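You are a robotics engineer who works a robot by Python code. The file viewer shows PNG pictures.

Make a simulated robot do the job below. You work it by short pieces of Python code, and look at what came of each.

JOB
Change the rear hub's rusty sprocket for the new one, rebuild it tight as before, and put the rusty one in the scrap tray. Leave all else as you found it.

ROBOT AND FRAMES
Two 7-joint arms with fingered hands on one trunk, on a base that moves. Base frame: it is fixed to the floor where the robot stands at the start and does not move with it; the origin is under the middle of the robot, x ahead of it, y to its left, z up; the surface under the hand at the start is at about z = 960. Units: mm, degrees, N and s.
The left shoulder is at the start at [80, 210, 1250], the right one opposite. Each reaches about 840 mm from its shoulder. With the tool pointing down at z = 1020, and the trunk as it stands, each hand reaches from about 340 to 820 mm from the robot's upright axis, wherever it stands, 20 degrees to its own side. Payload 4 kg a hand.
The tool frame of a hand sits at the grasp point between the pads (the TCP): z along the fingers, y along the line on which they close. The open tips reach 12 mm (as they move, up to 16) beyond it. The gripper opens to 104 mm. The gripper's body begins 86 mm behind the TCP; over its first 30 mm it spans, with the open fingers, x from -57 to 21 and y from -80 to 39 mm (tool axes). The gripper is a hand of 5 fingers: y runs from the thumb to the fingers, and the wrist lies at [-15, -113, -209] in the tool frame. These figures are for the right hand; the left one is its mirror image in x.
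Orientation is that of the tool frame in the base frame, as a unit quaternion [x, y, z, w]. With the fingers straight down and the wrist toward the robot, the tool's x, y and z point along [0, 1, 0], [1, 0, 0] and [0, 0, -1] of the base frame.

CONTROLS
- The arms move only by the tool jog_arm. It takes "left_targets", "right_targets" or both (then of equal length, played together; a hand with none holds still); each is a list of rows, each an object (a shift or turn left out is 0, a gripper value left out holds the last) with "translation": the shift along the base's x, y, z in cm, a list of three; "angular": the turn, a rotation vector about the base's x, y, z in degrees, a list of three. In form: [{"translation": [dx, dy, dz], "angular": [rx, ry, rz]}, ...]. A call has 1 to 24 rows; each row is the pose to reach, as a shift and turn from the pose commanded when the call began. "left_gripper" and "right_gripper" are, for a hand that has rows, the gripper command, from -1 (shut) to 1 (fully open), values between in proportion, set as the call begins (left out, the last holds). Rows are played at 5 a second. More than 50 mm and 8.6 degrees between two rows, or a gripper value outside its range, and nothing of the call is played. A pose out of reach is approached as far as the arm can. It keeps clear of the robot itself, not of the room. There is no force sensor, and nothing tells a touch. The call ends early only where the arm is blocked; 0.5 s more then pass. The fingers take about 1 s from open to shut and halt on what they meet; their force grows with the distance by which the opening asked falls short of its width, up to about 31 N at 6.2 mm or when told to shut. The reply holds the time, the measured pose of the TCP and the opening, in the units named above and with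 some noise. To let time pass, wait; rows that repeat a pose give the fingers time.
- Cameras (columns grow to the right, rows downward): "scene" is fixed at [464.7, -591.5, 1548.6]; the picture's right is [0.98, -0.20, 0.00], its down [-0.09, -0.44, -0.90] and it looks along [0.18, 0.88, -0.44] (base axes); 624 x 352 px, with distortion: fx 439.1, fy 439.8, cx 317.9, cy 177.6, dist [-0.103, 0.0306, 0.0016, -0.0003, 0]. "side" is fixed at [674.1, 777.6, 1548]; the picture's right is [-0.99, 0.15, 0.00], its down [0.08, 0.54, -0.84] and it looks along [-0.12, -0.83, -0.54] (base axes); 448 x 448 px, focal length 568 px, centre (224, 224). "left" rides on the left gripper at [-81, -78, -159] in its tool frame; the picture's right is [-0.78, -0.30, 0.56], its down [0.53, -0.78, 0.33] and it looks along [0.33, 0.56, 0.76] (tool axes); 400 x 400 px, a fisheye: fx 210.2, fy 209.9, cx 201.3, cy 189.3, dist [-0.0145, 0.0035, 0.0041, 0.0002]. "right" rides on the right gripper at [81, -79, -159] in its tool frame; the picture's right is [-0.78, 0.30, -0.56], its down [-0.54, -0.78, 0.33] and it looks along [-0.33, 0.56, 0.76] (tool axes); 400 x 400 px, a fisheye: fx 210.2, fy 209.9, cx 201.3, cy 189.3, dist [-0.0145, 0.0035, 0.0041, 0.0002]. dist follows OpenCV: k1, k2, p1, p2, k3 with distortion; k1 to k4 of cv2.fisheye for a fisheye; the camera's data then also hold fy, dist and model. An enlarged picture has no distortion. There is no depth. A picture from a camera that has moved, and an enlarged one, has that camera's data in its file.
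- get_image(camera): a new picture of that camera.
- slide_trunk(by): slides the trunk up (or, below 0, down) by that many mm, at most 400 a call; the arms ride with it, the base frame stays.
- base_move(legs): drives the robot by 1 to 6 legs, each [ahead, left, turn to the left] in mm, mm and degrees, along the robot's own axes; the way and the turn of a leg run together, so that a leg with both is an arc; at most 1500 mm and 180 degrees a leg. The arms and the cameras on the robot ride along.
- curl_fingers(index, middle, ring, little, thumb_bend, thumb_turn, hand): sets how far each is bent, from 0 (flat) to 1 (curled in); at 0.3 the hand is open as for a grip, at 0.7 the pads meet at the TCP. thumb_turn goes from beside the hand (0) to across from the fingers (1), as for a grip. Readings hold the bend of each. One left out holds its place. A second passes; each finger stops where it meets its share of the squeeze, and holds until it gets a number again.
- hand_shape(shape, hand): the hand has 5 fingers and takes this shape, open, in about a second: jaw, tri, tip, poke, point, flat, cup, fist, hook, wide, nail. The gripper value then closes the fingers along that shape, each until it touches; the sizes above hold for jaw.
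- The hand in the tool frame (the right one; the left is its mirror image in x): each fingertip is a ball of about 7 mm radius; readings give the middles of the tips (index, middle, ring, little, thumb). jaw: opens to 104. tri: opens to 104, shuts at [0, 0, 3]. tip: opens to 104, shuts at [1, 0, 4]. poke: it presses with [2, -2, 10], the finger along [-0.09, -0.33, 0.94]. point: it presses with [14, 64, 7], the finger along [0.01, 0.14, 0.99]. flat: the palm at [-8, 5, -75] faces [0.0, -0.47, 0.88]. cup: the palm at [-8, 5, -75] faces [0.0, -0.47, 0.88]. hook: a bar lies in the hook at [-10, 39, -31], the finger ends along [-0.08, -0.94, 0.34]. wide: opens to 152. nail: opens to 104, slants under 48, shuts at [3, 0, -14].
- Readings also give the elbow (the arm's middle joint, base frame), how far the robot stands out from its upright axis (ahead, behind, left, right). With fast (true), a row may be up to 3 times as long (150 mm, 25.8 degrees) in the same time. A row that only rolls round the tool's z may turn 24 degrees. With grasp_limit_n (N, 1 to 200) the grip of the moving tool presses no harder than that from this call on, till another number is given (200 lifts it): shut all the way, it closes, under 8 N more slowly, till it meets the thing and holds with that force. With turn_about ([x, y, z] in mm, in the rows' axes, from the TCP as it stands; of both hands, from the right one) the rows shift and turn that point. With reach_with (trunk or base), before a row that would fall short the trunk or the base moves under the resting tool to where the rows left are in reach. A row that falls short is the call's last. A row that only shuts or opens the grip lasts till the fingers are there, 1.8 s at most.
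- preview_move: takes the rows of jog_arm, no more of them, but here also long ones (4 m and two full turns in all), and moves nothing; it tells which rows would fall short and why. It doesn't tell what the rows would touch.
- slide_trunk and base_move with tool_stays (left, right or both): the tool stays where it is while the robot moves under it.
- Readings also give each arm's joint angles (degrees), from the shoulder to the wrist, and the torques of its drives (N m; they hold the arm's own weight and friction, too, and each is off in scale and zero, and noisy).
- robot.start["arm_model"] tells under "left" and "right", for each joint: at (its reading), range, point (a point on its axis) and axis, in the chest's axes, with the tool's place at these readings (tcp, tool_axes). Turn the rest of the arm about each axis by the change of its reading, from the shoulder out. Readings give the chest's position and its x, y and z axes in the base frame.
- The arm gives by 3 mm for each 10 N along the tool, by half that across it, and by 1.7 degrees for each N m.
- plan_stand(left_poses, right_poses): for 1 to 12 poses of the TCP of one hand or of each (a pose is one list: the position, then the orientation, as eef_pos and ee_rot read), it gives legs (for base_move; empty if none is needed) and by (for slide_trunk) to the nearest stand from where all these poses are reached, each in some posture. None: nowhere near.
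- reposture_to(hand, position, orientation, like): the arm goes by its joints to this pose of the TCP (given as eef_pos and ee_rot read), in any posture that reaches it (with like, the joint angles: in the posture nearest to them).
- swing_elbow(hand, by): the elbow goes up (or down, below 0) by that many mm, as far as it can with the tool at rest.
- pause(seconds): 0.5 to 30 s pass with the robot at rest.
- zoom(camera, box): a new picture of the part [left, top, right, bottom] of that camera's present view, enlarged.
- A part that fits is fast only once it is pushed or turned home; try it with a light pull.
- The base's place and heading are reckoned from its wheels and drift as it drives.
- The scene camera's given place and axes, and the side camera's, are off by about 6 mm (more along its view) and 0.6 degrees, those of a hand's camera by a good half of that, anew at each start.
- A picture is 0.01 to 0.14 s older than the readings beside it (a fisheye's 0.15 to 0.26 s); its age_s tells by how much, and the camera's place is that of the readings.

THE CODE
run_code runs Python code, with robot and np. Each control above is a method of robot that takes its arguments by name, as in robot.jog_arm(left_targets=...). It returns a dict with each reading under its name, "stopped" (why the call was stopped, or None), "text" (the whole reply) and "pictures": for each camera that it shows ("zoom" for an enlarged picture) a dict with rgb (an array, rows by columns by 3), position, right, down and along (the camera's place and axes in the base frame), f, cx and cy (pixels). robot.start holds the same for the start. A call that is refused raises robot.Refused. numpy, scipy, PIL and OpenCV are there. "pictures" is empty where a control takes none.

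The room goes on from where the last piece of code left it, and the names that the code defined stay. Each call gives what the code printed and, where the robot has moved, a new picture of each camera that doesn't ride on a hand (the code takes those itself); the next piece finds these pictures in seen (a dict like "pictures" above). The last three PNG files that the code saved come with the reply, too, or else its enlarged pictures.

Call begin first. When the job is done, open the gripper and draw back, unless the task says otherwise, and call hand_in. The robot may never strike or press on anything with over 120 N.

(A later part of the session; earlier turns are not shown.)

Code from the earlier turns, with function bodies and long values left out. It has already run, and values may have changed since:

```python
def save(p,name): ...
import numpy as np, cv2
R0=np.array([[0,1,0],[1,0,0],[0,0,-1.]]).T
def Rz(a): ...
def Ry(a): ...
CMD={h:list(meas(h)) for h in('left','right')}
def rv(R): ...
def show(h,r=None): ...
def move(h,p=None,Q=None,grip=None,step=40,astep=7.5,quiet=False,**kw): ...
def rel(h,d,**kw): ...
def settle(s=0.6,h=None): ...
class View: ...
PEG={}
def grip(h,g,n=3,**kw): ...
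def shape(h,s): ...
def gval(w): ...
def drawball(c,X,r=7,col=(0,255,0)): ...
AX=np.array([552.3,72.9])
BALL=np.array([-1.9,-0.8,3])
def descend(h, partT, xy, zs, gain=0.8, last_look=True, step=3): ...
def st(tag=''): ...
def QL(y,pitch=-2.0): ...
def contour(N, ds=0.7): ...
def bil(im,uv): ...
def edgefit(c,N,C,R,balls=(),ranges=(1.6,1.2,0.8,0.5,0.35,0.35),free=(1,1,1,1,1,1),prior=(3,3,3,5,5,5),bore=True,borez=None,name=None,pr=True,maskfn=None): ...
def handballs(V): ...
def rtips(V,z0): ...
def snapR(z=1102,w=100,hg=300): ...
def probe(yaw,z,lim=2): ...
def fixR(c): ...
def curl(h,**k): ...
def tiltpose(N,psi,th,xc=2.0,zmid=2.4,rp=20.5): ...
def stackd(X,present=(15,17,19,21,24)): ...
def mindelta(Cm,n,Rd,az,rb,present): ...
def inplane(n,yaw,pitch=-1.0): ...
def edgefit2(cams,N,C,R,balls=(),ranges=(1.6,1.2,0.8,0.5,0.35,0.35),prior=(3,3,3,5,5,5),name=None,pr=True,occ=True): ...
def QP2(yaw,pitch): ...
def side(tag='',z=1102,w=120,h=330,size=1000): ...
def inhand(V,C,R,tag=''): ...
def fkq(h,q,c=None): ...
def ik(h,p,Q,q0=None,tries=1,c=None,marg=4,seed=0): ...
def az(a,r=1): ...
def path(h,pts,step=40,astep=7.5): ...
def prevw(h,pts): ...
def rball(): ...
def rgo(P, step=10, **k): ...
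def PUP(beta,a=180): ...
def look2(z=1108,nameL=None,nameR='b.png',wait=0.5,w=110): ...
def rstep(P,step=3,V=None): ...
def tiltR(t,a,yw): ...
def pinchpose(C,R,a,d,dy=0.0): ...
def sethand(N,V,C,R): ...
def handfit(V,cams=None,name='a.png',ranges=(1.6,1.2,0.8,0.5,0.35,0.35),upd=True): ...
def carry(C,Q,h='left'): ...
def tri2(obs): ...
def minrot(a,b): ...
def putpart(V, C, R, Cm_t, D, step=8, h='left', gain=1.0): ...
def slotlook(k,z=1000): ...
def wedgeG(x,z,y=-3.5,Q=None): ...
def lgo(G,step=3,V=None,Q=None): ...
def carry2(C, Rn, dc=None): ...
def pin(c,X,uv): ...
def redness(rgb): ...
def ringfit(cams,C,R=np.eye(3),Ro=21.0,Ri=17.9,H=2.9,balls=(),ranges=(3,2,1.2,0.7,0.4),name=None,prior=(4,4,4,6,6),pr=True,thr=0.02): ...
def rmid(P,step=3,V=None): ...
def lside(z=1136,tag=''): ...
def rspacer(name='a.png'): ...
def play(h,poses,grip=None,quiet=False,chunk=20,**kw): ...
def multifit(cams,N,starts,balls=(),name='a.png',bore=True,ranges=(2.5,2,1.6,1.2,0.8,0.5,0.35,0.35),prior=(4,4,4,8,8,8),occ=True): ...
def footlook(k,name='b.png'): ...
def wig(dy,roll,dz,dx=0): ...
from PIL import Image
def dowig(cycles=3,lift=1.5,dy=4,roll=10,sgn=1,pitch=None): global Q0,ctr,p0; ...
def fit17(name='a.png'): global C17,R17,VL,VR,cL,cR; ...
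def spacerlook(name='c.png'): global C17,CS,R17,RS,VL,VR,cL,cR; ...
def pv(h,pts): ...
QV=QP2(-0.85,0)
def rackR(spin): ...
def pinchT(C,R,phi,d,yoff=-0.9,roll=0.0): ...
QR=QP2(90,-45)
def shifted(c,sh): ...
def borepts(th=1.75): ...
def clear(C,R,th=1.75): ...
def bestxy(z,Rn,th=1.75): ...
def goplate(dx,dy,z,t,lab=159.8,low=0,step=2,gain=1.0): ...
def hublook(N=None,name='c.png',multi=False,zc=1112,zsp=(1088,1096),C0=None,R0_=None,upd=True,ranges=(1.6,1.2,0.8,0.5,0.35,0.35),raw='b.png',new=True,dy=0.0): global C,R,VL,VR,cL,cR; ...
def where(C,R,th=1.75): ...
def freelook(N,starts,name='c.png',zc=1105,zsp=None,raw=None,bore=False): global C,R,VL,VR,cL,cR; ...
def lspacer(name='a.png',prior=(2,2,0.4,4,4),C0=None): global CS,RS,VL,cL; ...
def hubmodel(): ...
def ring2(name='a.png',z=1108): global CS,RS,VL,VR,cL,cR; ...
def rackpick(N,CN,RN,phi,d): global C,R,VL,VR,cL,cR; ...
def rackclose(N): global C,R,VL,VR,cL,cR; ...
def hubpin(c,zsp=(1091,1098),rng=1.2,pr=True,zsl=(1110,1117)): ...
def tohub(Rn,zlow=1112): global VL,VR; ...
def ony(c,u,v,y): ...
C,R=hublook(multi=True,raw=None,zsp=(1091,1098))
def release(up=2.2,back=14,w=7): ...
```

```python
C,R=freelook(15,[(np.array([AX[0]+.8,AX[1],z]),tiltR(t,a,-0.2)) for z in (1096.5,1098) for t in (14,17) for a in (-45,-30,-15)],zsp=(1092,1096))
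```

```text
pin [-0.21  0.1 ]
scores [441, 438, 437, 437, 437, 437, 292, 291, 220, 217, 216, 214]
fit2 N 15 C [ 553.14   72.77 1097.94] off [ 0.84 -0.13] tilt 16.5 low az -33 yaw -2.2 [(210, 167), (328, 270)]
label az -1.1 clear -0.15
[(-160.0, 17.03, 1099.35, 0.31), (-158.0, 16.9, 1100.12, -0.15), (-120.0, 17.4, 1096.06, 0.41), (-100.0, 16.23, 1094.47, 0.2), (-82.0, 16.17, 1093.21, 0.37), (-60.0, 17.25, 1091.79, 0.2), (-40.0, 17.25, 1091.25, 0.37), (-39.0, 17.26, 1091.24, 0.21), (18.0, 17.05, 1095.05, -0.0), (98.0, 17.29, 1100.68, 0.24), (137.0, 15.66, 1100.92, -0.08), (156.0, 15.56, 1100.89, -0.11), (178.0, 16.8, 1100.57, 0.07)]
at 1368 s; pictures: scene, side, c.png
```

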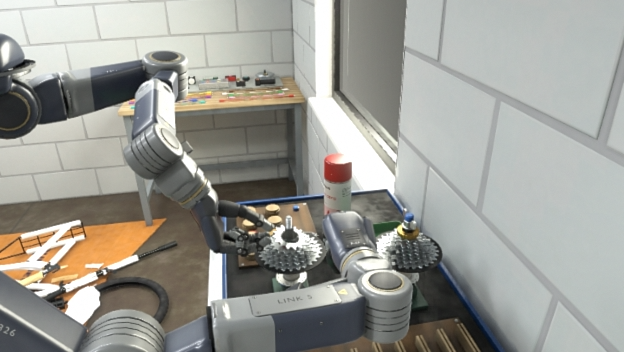

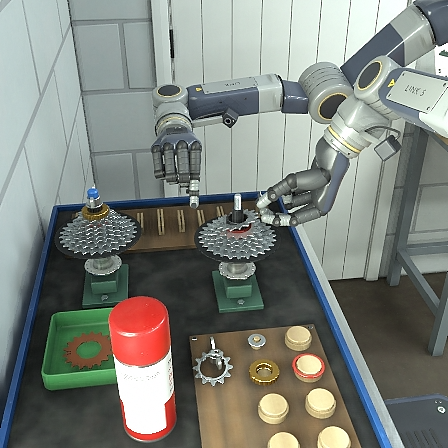

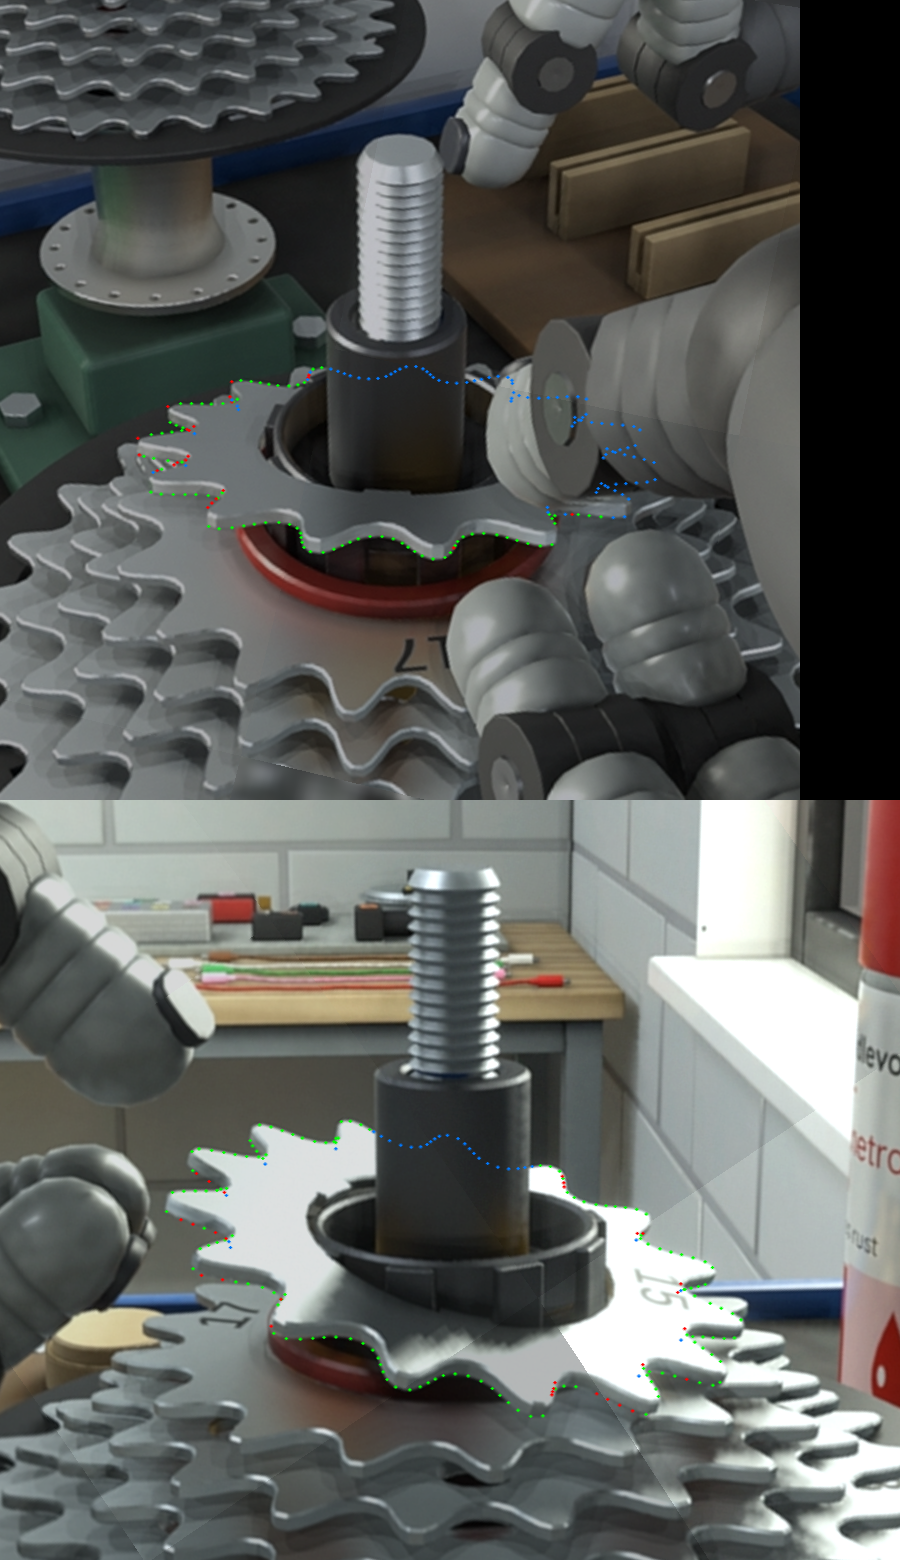

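```python
rel('left',[-20,0,15],step=8,quiet=True)
QP=Rz(-15)@Ry(-20)@R0
pts=[([485,80,1190],PUP(30,180)),([495,90,1210],QP2(-140,35)),([495,100,1210],QP2(-100,10))]
play('left',path('left',pts,step=35),quiet=True)
shape('left','poke')
pts=[([515,95,1190],QP2(-50,-10)),([528,88,1160],QP),([528,88,1130],QP)]
t=pv('left',pts+[([528,88,1110],QP)]); print(t)
assert 'every row' in t
play('left',path('left',pts,step=25),quiet=True)
def lball(V=None):
    V=V or View('left').loc(False); return V.p+V.R@BALLP
r=[np.array(settle(0.5)['left_fingertips'][0]) for _ in range(3)]; BALLP=np.mean(r,0); print(BALLP,BALL)
def lstep(P,step=3):
    B=lball(); e=np.array(P)-B; print(' ball',B,'e',e); rel('left',e,step=step,quiet=True)
lstep([*(AX+25*az(147)[:2]),1116])
VL=View('left').loc(False); VR=View('right',wait=0).loc(False); B=lball(VL); print(B)
cL=VL.up([*AX,1105],100,700); cR=VR.up([*AX,1105],100,900,hgt=660); drawball(cR,B); drawball(cL,B); save(cL,'a.png'); save(cR,'b.png')
```

```text
every row is in reach
[-2.1  0.5  3. ] [-1.9 -0.8  3. ]
 ball [ 529.83   83.15 1129.14] e [  1.5    3.36 -13.14]
[ 532.35   87.12 1116.21]
at 1382 s; pictures: scene, side, a.png, b.png
```

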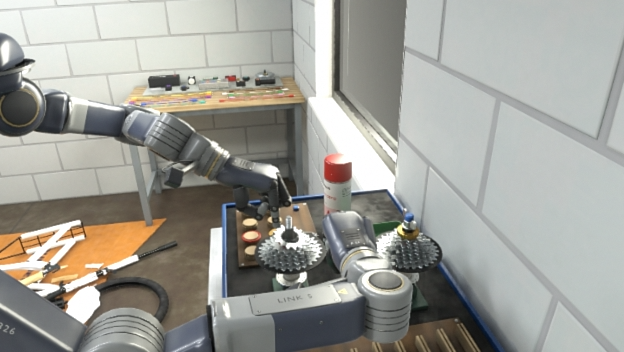

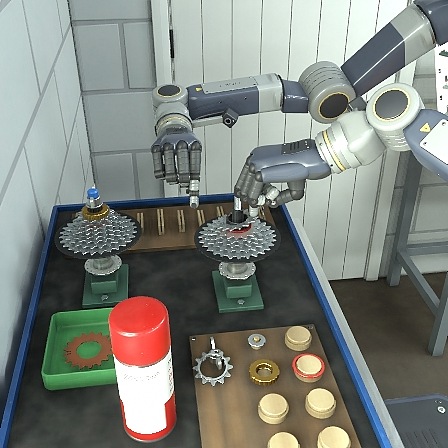

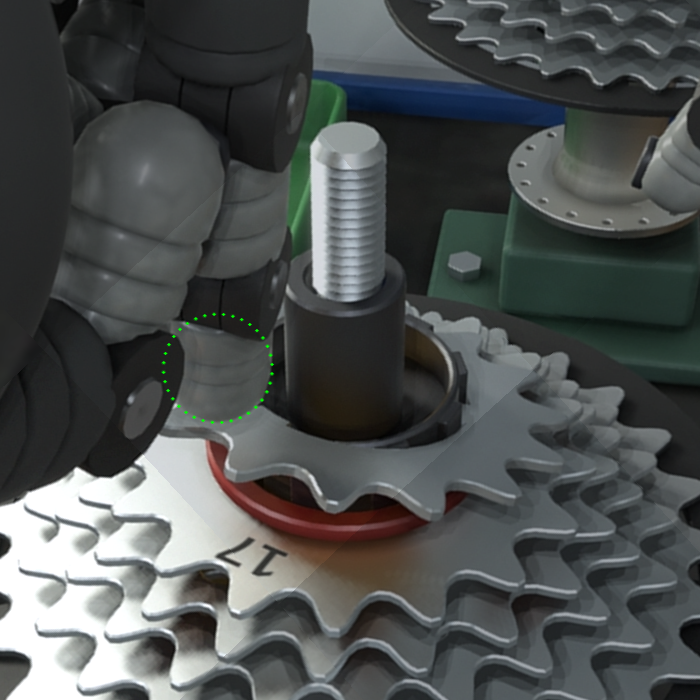

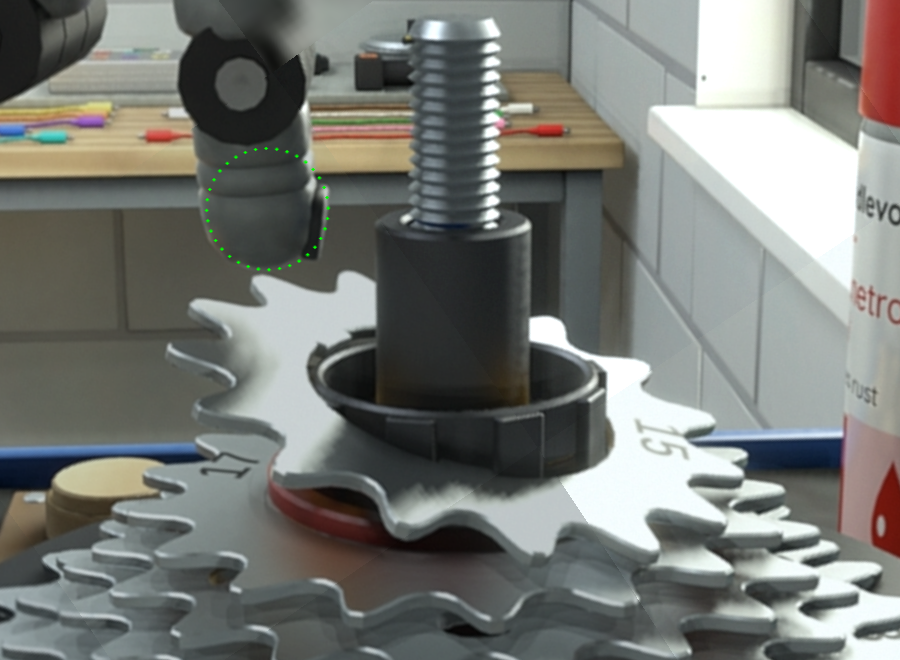

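```python
ims=[]
rel('left',[0,0,-2.5],step=1.5,quiet=True)
for k in range(4):
    rel('left',[*(0.45*az(147)[:2]),-0.9],quiet=True)
    VR=View('right').loc(False); print(lball()); ims.append(VR.up([*AX,1102],90,500,hgt=330)['rgb'])
Image.fromarray(np.vstack([np.hstack(ims[:2]),np.hstack(ims[2:])])).save('b.png')
```

```text
[ 531.85   87.36 1112.44]
[ 531.14   87.89 1111.36]
[ 530.31   87.59 1110.55]
[ 530.83   88.32 1109.84]
at 1389 s; pictures: scene, side, b.png
```

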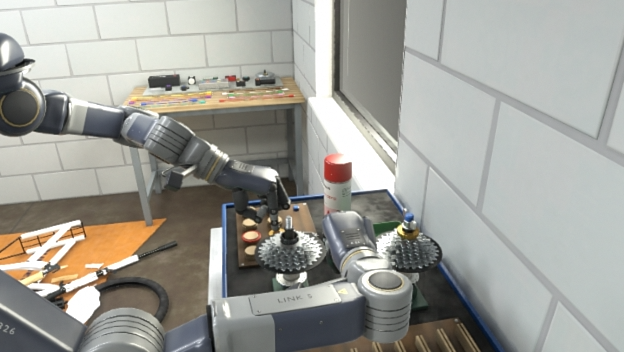

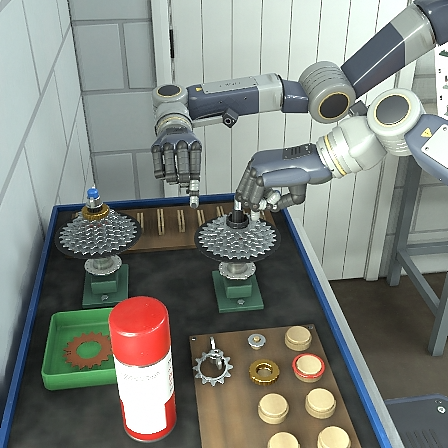

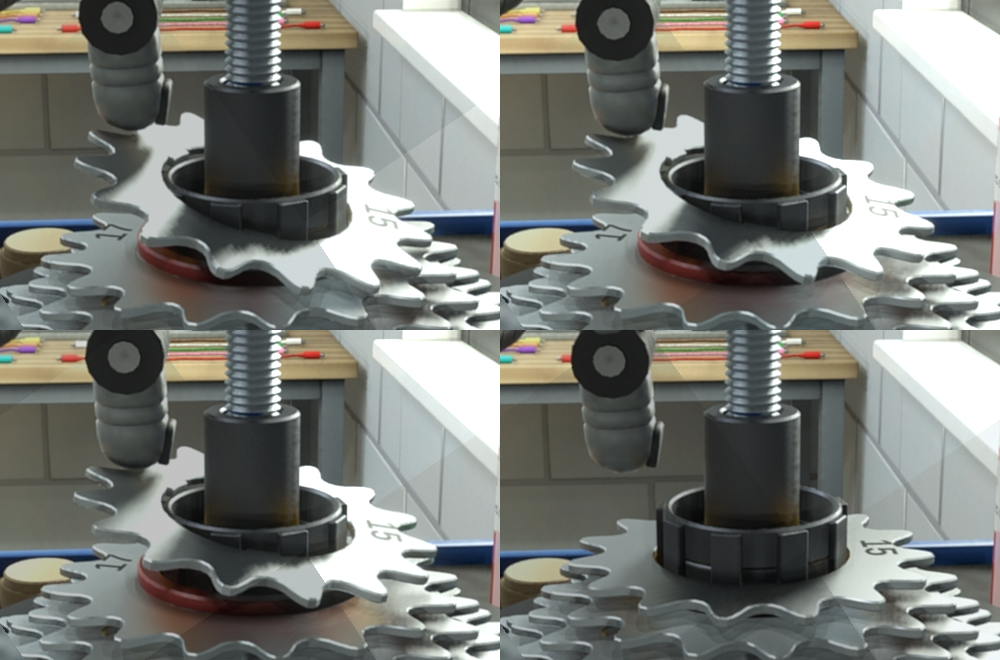

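```python
rel('left',[-5,3,25],step=8,quiet=True)
C,R=freelook(15,[(np.array([*AX,1091.9]),Rz(d)) for d in(-1,1)],zsp=(1093,1099))
rel('left',[0,10,45],step=15,quiet=True)
move('right',[622,-12,1102],QR,step=20,quiet=True)
move('left',[505,180,1160],QL(-15,0),step=30,quiet=True)
shape('left','tri')
P_=PEG['B2']; QS=QL(35,0)
pts=[([P_[0],P_[1],1100],QS),([P_[0],P_[1],1020],QS)]
t=pv('left',pts+[([P_[0],P_[1],1005],QL(-40,0)),([P_[0],P_[1],980],QL(-40,0))]); print(t); assert 'every row' in t
play('left',path('left',pts,step=30),grip=gval(52),quiet=True)
VL=View('left').loc(False); c2=VL.up([*P_[:2],985],110,700); print(len(VL.obs))
QS=QL(-40,0); move('left',[P_[0],P_[1],1005],QS,quiet=True)
VL=View('left').loc(False); c3=VL.up([*P_[:2],985],110,700); print(len(VL.obs))
CS,RS=ringfit([c2,c3],np.array([*P_[:2],980.5]),name='a.png',prior=(3,3,3,1,1))
```

```text
pin [-0.34 -0.28]
scores [464, 335]
fit2 N 15 C [ 552.08   72.98 1091.86] off [-0.22  0.08] tilt 0.2 low az -72 yaw -0.9 [(282, 234), (270, 230)]
label az -0.9 clear 0.19
[(-100.0, 16.51, 1090.06, 0.19)]
every row is in reach
2
4
ring C [487.5  265.02 980.89] off [-64.8  192.12] tilt 0.1 low az 106 [(158, 122), (152, 106)]
at 1402 s; pictures: scene, side, c.png, a.png
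```

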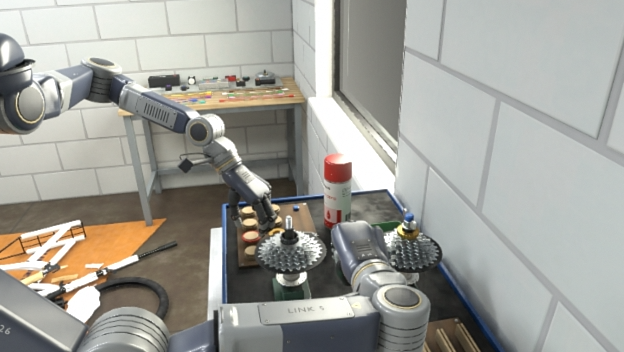

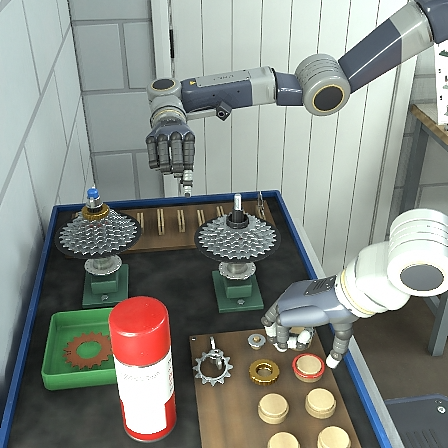

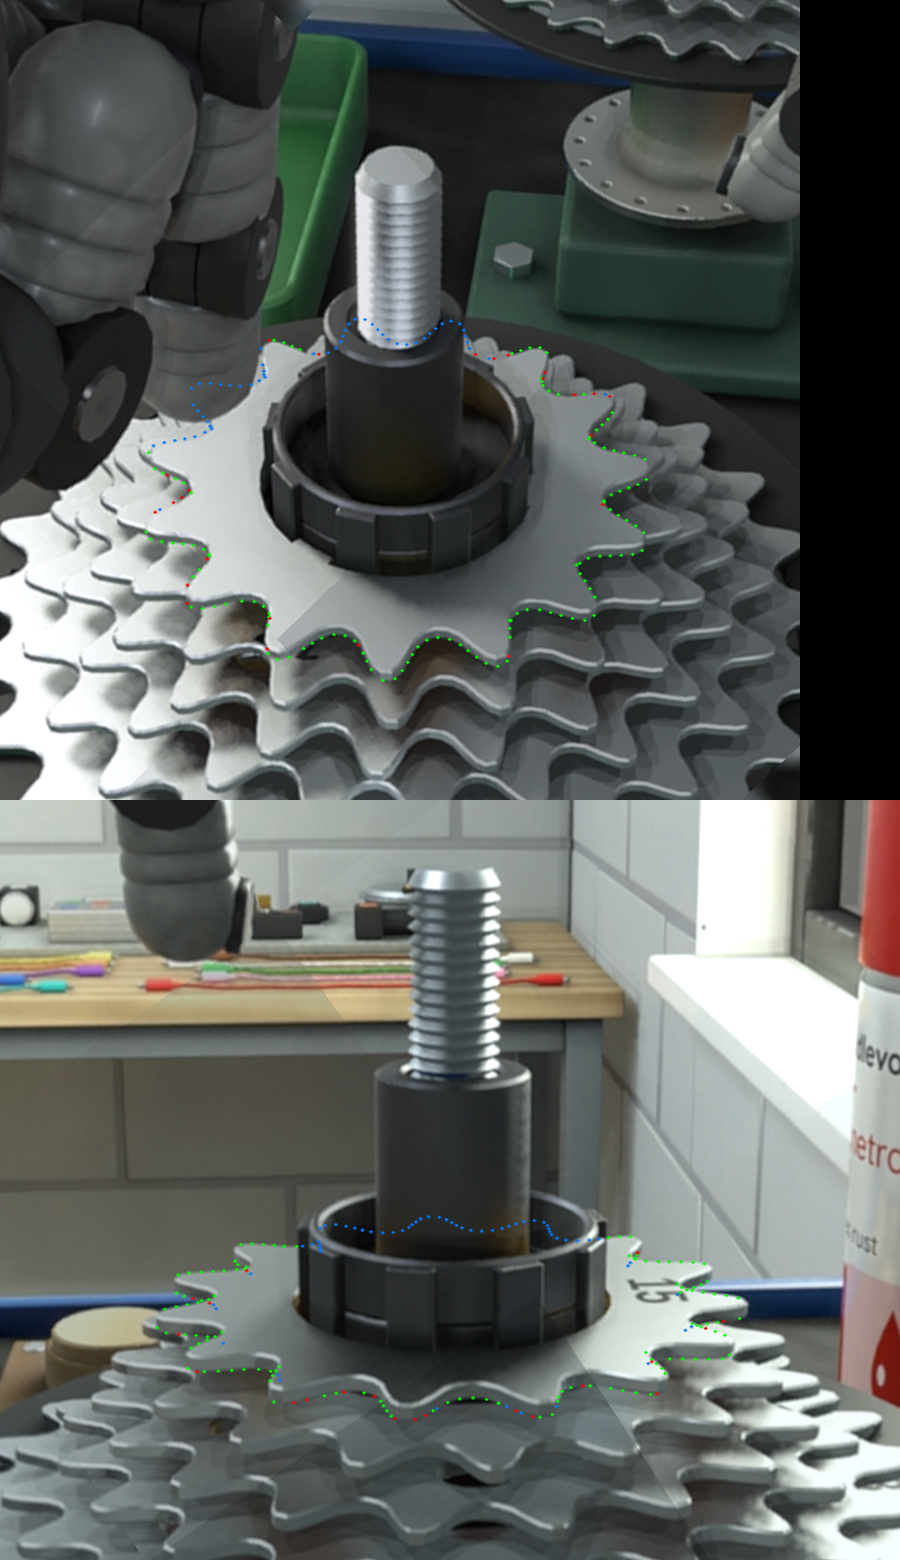

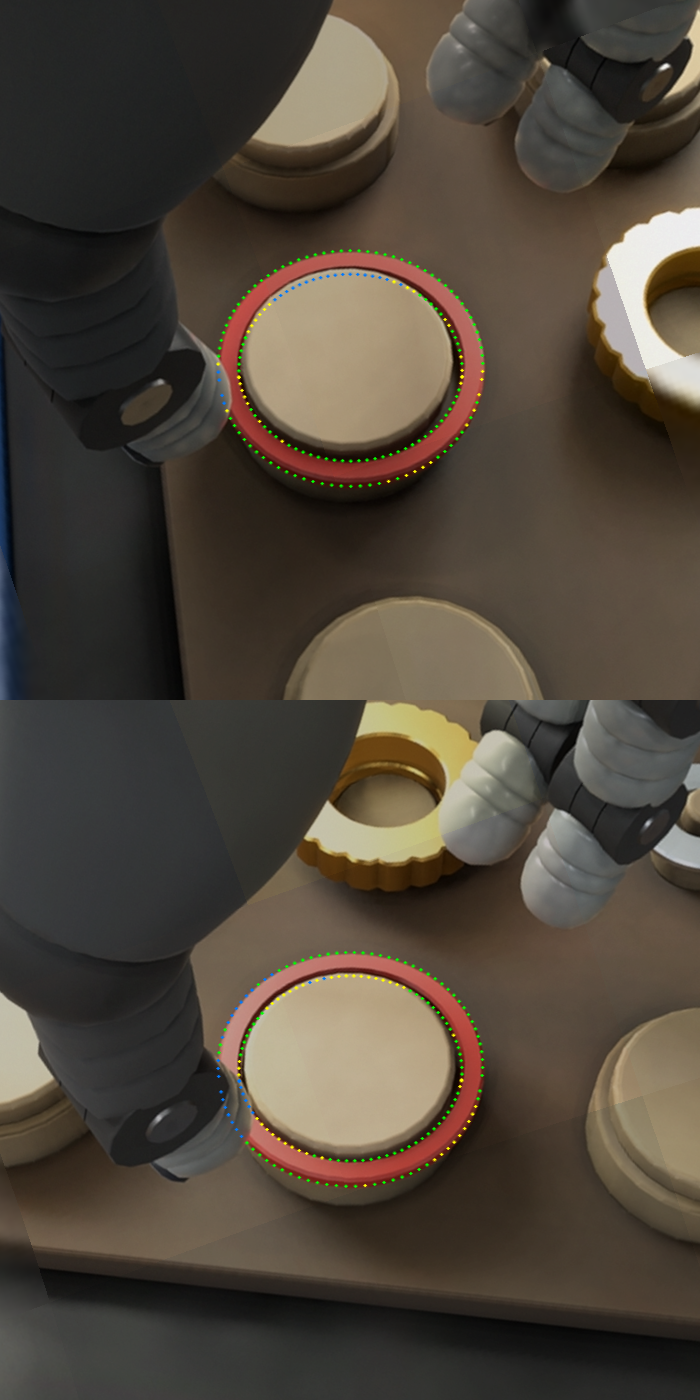

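```python
SPL=np.array([-0.3,0.2,3.6]); Pxy=CS[:2].copy(); zt=980.5
V=descend('left',SPL,Pxy,[988,982.5,zt],gain=0.8,step=3)
for k in range(2):
    X=V.p+V.R@SPL
    if abs(X[2]-zt)>0.45 or np.abs(X[:2]-Pxy).max()>0.9: V=descend('left',SPL,Pxy,[zt],gain=0.6)
print(grip('left',-1,n=6,grasp_limit_n=10)[0])
rel('left',[0,0,2],quiet=True); lspacer(None)
settle(4)
rel('left',[0,0,8],step=2,quiet=True); lspacer('b.png')
```

```text
at [ 489.3   262.25 1002.91] n 4 e [ -1.8    2.77 -14.91]
 at [487.24 264.16 987.21] n 3 e [ 0.26  0.86 -4.71]
 at [488.32 265.18 982.34] n 3 e [-0.82 -0.16 -1.84]
 end [487.36 265.65 980.66] off [-0.14  0.63] cmd-true [-1.77  1.74 -0.72]
35.2
ring C [486.89 264.52 982.99] off [-65.41 191.62] tilt 1.2 low az -113 [(116, 104)]
 t 1409.9 3 in hand [-0.72  0.25  3.53] [-0.02  0.01 -1.  ] w 35.2 ball dz [ 0.25 -0.86  0.56] r [25.5  24.59 25.99]
ring C [487.74 265.14 990.93] off [-64.56 192.24] tilt 0.4 low az -66 [(109, 100)]
 t 1415.5 4 in hand [-0.32  0.09  3.61] [-0.01  0.01 -1.  ] w 35.6 ball dz [ 0.21 -0.39 -0.66] r [25.78 25.11 25.39]
at 1416 s; pictures: scene, side, b.png
```

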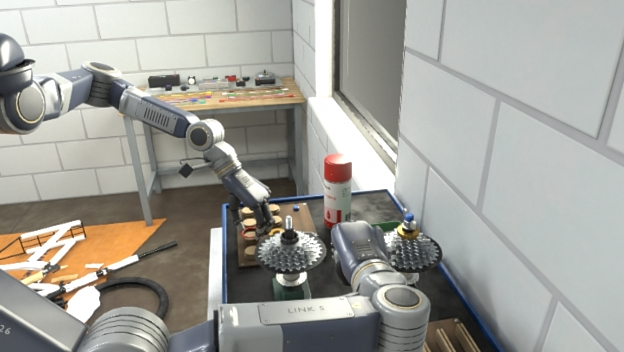

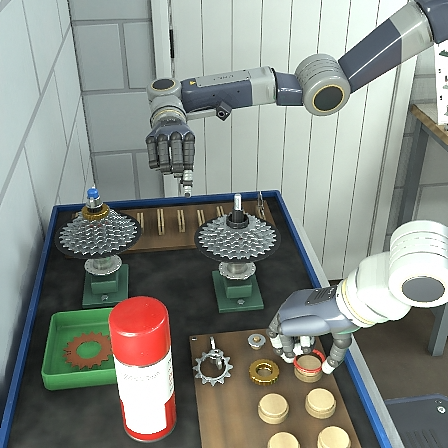

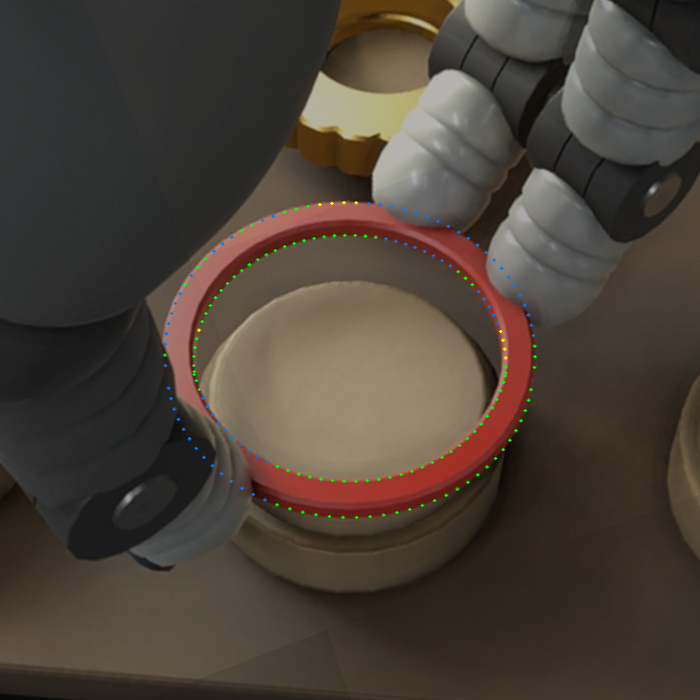

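```python
Q0_=QL(0,0)
play('left',path('left',[([487,262,1030],QS),([495,235,1150],QL(-15,0)),([AX[0]-3,AX[1]+15,1165],Q0_),([AX[0]-1.5,AX[1]+3,1160],Q0_)],step=25),quiet=True)
lspacer(None)
e=np.array([*AX,1125])-CS; print(e); assert np.abs(e[:2]).max()<8
rel('left',[e[0],e[1],-8],step=8,quiet=True); rel('left',[0,0,e[2]+8],step=8,quiet=True); lspacer(None)
SPL=np.array([-0.6,0.25,3.2])
e=np.array([*AX,1106])-CS; rel('left',e*[0.7,0.7,1],step=5,quiet=True); ring2(None)
e=np.array([*AX,1103.2])-CS; rel('left',e*[0.6,0.6,1],step=2,quiet=True); ring2(None)
for k in range(5):
    e=AX-CS[:2]
    if np.linalg.norm(e)<0.45: break
    rel('left',[e[0]*0.6,e[1]*0.6,0],quiet=True); ring2(None)
if np.linalg.norm(AX-CS[:2])<0.6:
    rel('left',[0,0,1100.8-CS[2]],step=1.3,quiet=True); ring2()
```

```text
ring C [ 553.01   76.41 1153.98] off [0.71 3.51] tilt 0.4 low az -104 [(99, 91)]
 t 1420.0 4 in hand [0.96 0.83 5.6 ] [-0.01  0.   -1.  ] w 35.6 ball dz [1.99 1.52 2.6 ] r [25.61 23.34 26.39]
[ -0.71  -3.51 -28.98]
ring C [ 551.9    69.87 1128.05] off [-0.4  -3.03] tilt 0.1 low az 47 [(111, 90)]
 t 1422.3 3 in hand [-0.79 -0.32  3.56] [-0.    0.01 -1.  ] w 35.6 ball dz [-0.08 -0.41 -0.3 ] r [26.02 24.95 26.78]
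ring C [ 551.75   72.98 1106.52] off [-0.55  0.08] tilt 0.3 low az -133 [(85, 56), (77, 57)]
  in hand [-0.62 -0.49  3.17]
ring C [ 551.98   71.78 1103.36] off [-0.32 -1.12] tilt 0.1 low az -145 [(83, 56), (78, 60)]
  in hand [-0.67 -0.55  3.11]
ring C [ 552.47   73.09 1103.58] off [0.17 0.19] tilt 0.3 low az -132 [(85, 57), (79, 49)]
  in hand [-0.59 -0.49  3.2 ]
ring C [ 551.99   72.66 1101.27] off [-0.31 -0.24] tilt 0.1 low az 118 [(90, 71), (80, 60)]
  in hand [-0.82 -0.43  3.13]
at 1428 s; pictures: scene, side, a.png
```

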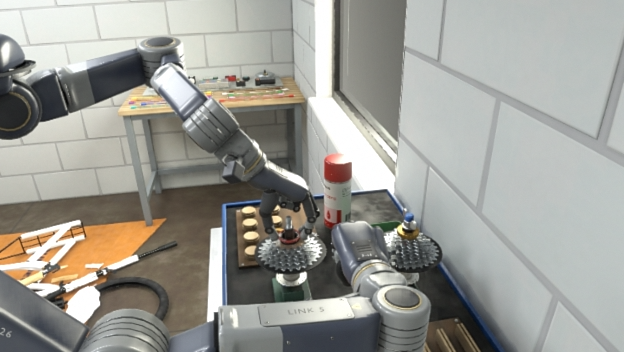

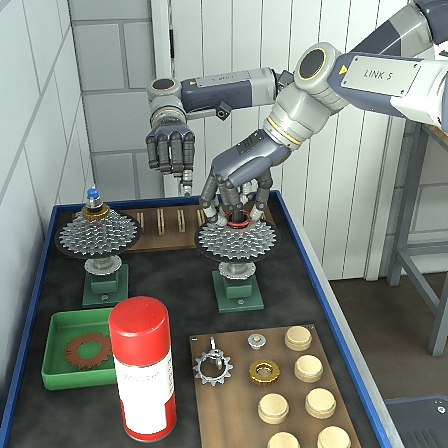

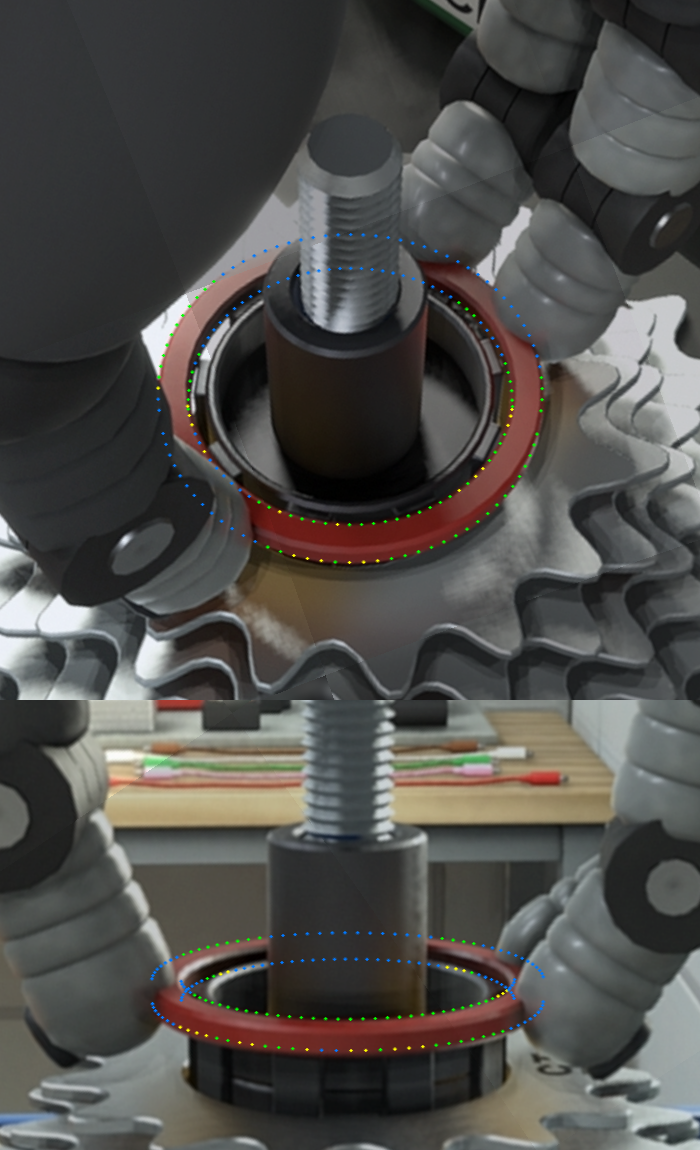

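```python
rel('left',[0,0,-0.8],quiet=True)
print(grip('left',gval(50),n=5)[0])
rel('left',[0,0,15],step=5,quiet=True)
VL=View('left').loc(False); VR=View('right',wait=0).loc(False)
cL=VL.up([*AX,1100],85,700); cR=VR.up([*AX,1100],85,700,hgt=450)
CS,RS=ringfit([cL,cR],np.array([*AX,1093.4]),np.eye(3),name='a.png',balls=handballs(VL)+[(np.array([*AX,zz]),17.5) for zz in (1100,)],ranges=(2,1.2,0.7,0.4))
```

```text
49.6
ring C [ 552.36   72.9  1093.34] off [ 0.06 -0.  ] tilt 0.6 low az 78 [(92, 79), (41, 40)]
at 1431 s; pictures: scene, side, a.png
```

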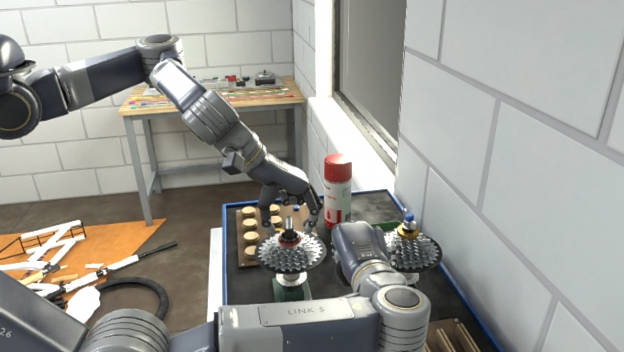

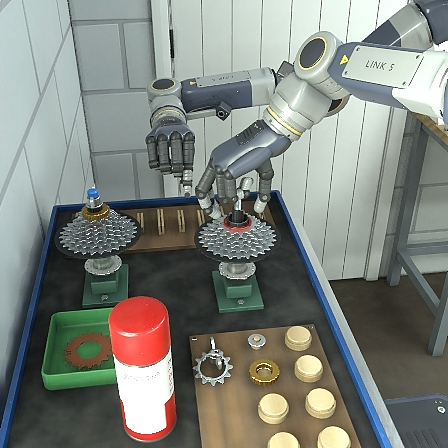

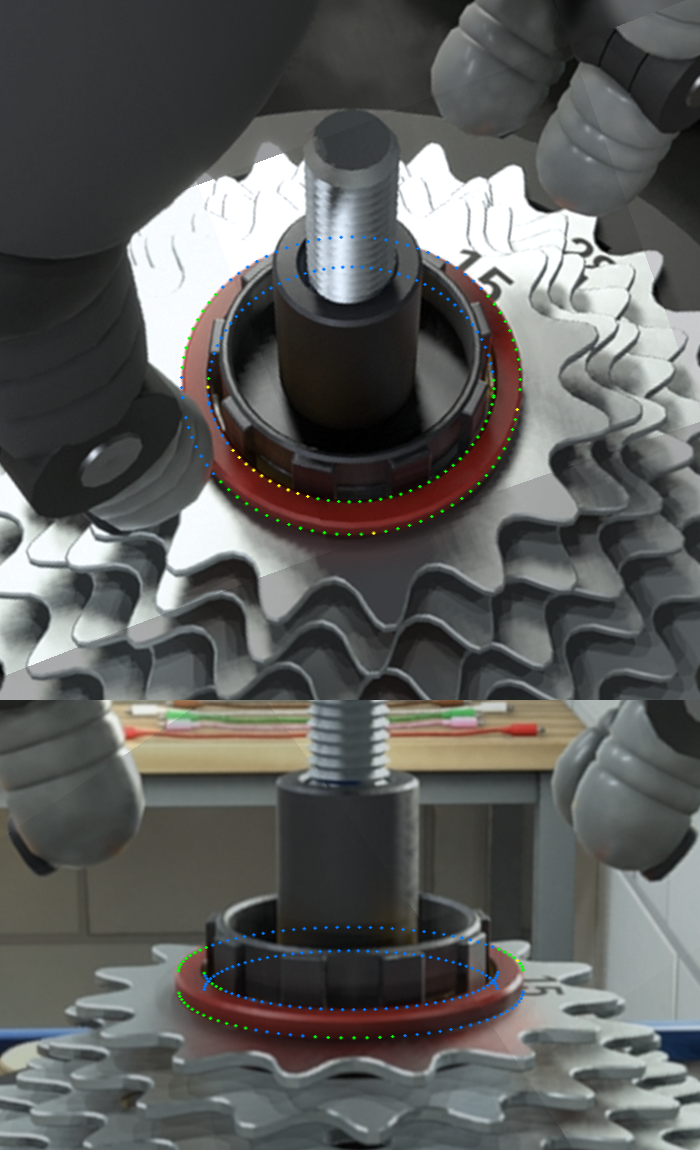

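```python
rel('left',[0,0,60],step=15,quiet=True)
ptsR=[([622,-30,1170],QR),([590,-200,1190],QP2(80,-35)),([570,-330,1170],QP2(65,-25)),([500,-330,1080],QP2(60,-25))]
t=pv('right',ptsR); print(t); assert 'every row' in t
play('right',path('right',ptsR,step=35),quiet=True)
pts=[([500,-50,1170],QV),([474,-127,1070],QV)]
t=pv('left',pts); print(t); assert 'every row' in t
play('left',path('left',pts,step=30),grip=gval(22),quiet=True); show('left')
VL=View('left').loc(False); VR=View('right',wait=0).loc(False); print(len(VL.obs),len(VR.obs),VL.p,VR.p)
cL=VL.up([473,-127,999],90,700); cR=VR.up([473,-127,999],90,700)
starts=[(np.array([472.7,-127.5+dy,996.6+dz]),rackR(200+s)) for dy in(-1.2,1.2) for dz in(-1,1) for s in (-5,0,5)]
CN,RN=multifit([cL,cR],13,starts,balls=handballs(VL)); save(cR,'b.png')
print(RN.round(3), rv(rackR(200).T@RN))
```

```text
every row is in reach
every row is in reach
left t 1440.2 pos [ 474.8 -130.1 1071. ] err [ 0.8 -3.1  1. ] roterr [-0.   -0.16 -0.04] w 21.9 J [-9.0, 89.7, -102.4, 81.5, 53.5, -79.9, 97.3] stop None
3 2 [ 474.89 -129.48 1071.45] [ 497.59 -327.97 1081.43]
scores [559, 557, 556, 556, 555, 554, 554, 553, 551, 551, 550, 367]
fit2 N 13 C [ 473.09 -128.26  996.24] off [ -79.21 -201.16] tilt 89.8 low az 179 yaw -116.8 [(335, 262), (371, 285)]
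[[-0.   -0.02 -1.  ]
 [-0.34 -0.94  0.02]
 [-0.94  0.34 -0.  ]] [ 0.21  0.18 -0.1 ]
at 1441 s; pictures: scene, side, a.png, b.png
```

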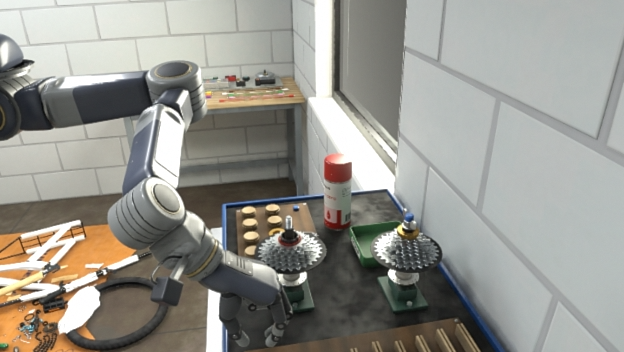

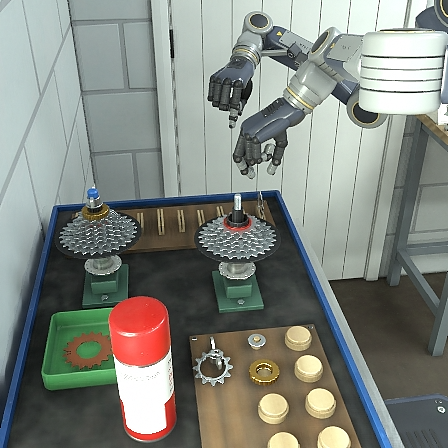

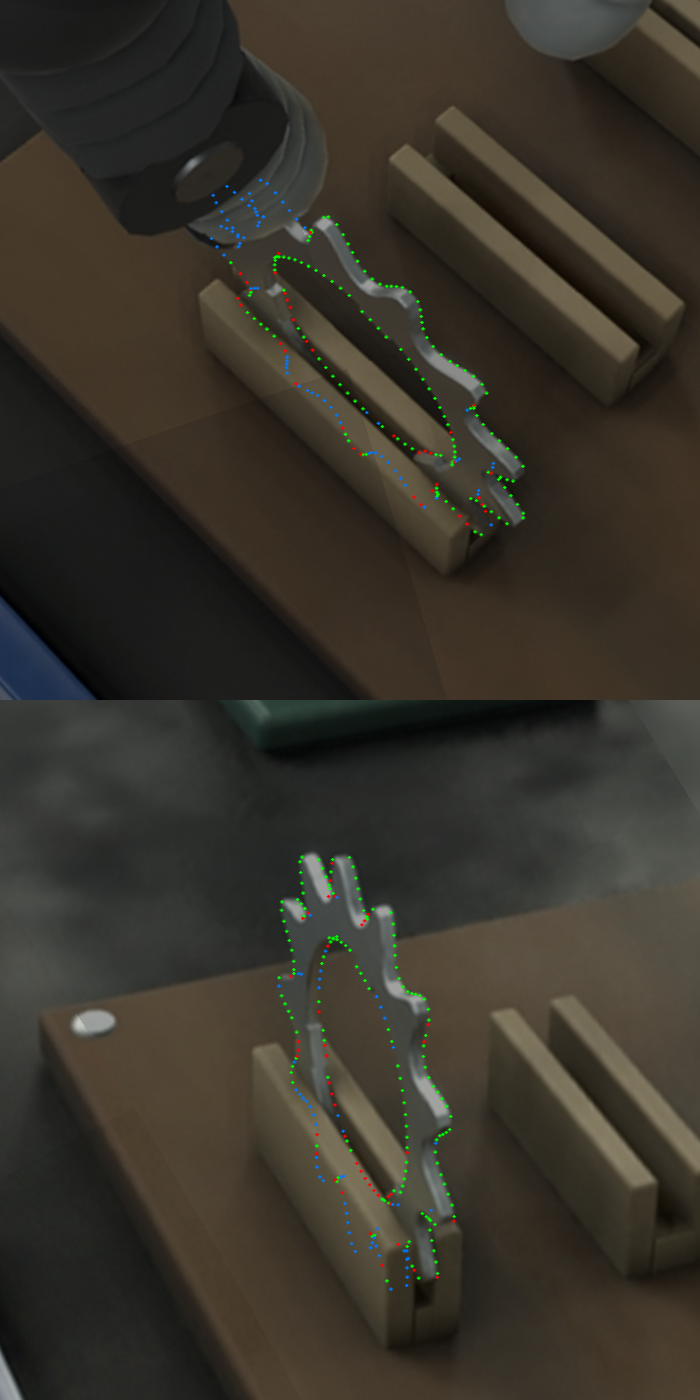

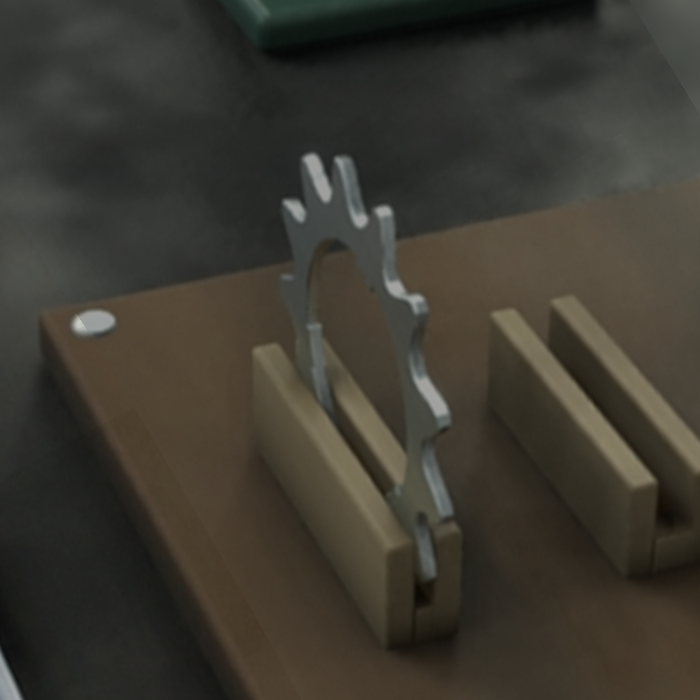

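```python
rackpick(13,CN,RN,180,22.3)
```

```text
[ 474.31 -119.57 1020.32] every row is in reach
 at [ 474.56 -110.68 1044.03] n 1 lat [-0.21 -0.27  0.1 ] ax -17.33
 at [ 474.53 -116.91 1027.01] n 1 lat [-0.21 -0.2   0.07] ax -5.69
 at [ 473.88 -118.45 1022.38] n 1 lat [ 0.43 -0.33  0.12] ax -2.32
 end [ 474.29 -119.85 1019.35] off [-0.02 -0.28 -0.96] cmd-true [-0.86  2.01 -0.58]
8.4
e [-0.14  0.4   1.1 ]
e [-0.16  0.39  1.09]
e [ 0.38  0.06 -0.16]
fit2 N 13 C [ 473.   -128.16  996.27] off [ -79.3  -201.06] tilt 89.9 low az 179 yaw -116.8 [(250, 214), (326, 238)]
 centre in tool [ 0.15 -0.02 25.67] n in tool [ 0.01 -1.   -0.  ] delta [-11.06 -10.73  11.91] r [23.85 23.91 23.36]
at 1451 s; pictures: scene, side, b.png
```

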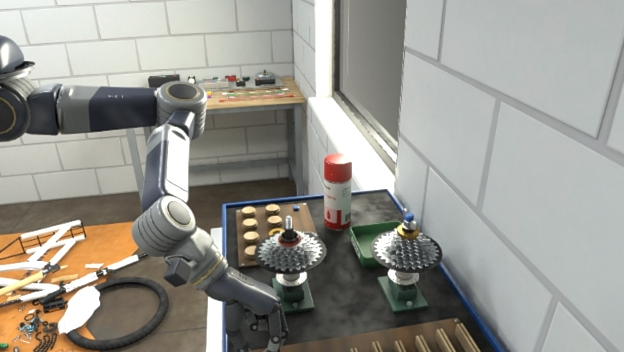

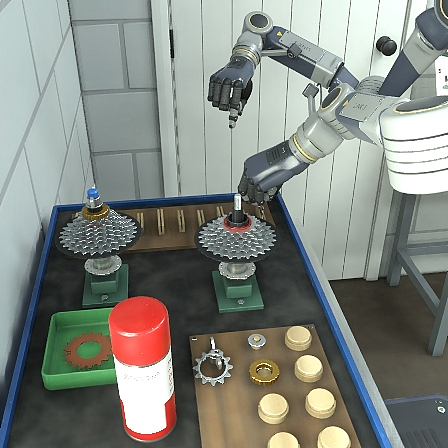

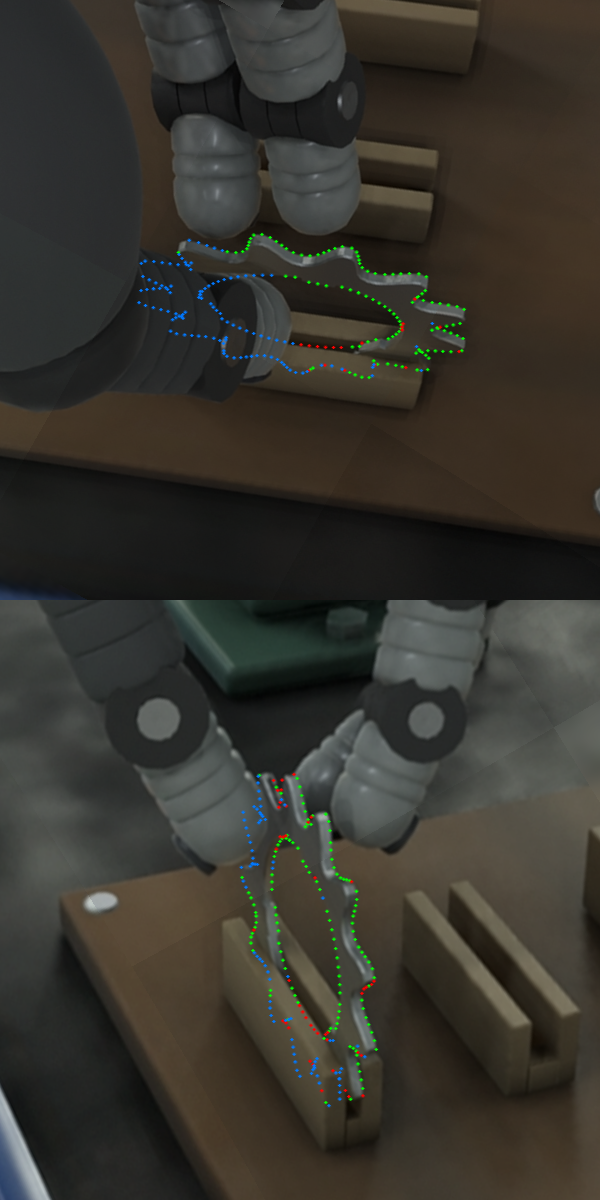

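```python
rel('left',[0,-0.25,-0.7],quiet=True)
rackclose(13)
```

```text
[[-9.3  3.9  3.9]
 [ 9.   4.4  3.6]
 [-0.5 -8.8  1.9]]
scores [516, 196, 191, 183, 182, 164, 154, 147, 146]
fit2 N 13 C [ 471.97 -128.04 1035.49] off [ -80.33 -200.94] tilt 85.2 low az 176 yaw -122.9 [(222, 208), (334, 314)]
 centre in tool [ 0.39 -3.13 24.05] n in tool [ 0.02 -1.   -0.1 ] delta [-5.27 -5.3   7.77] r [22.83 22.82 21.52]
at 1456 s; pictures: scene, side, a.png
```

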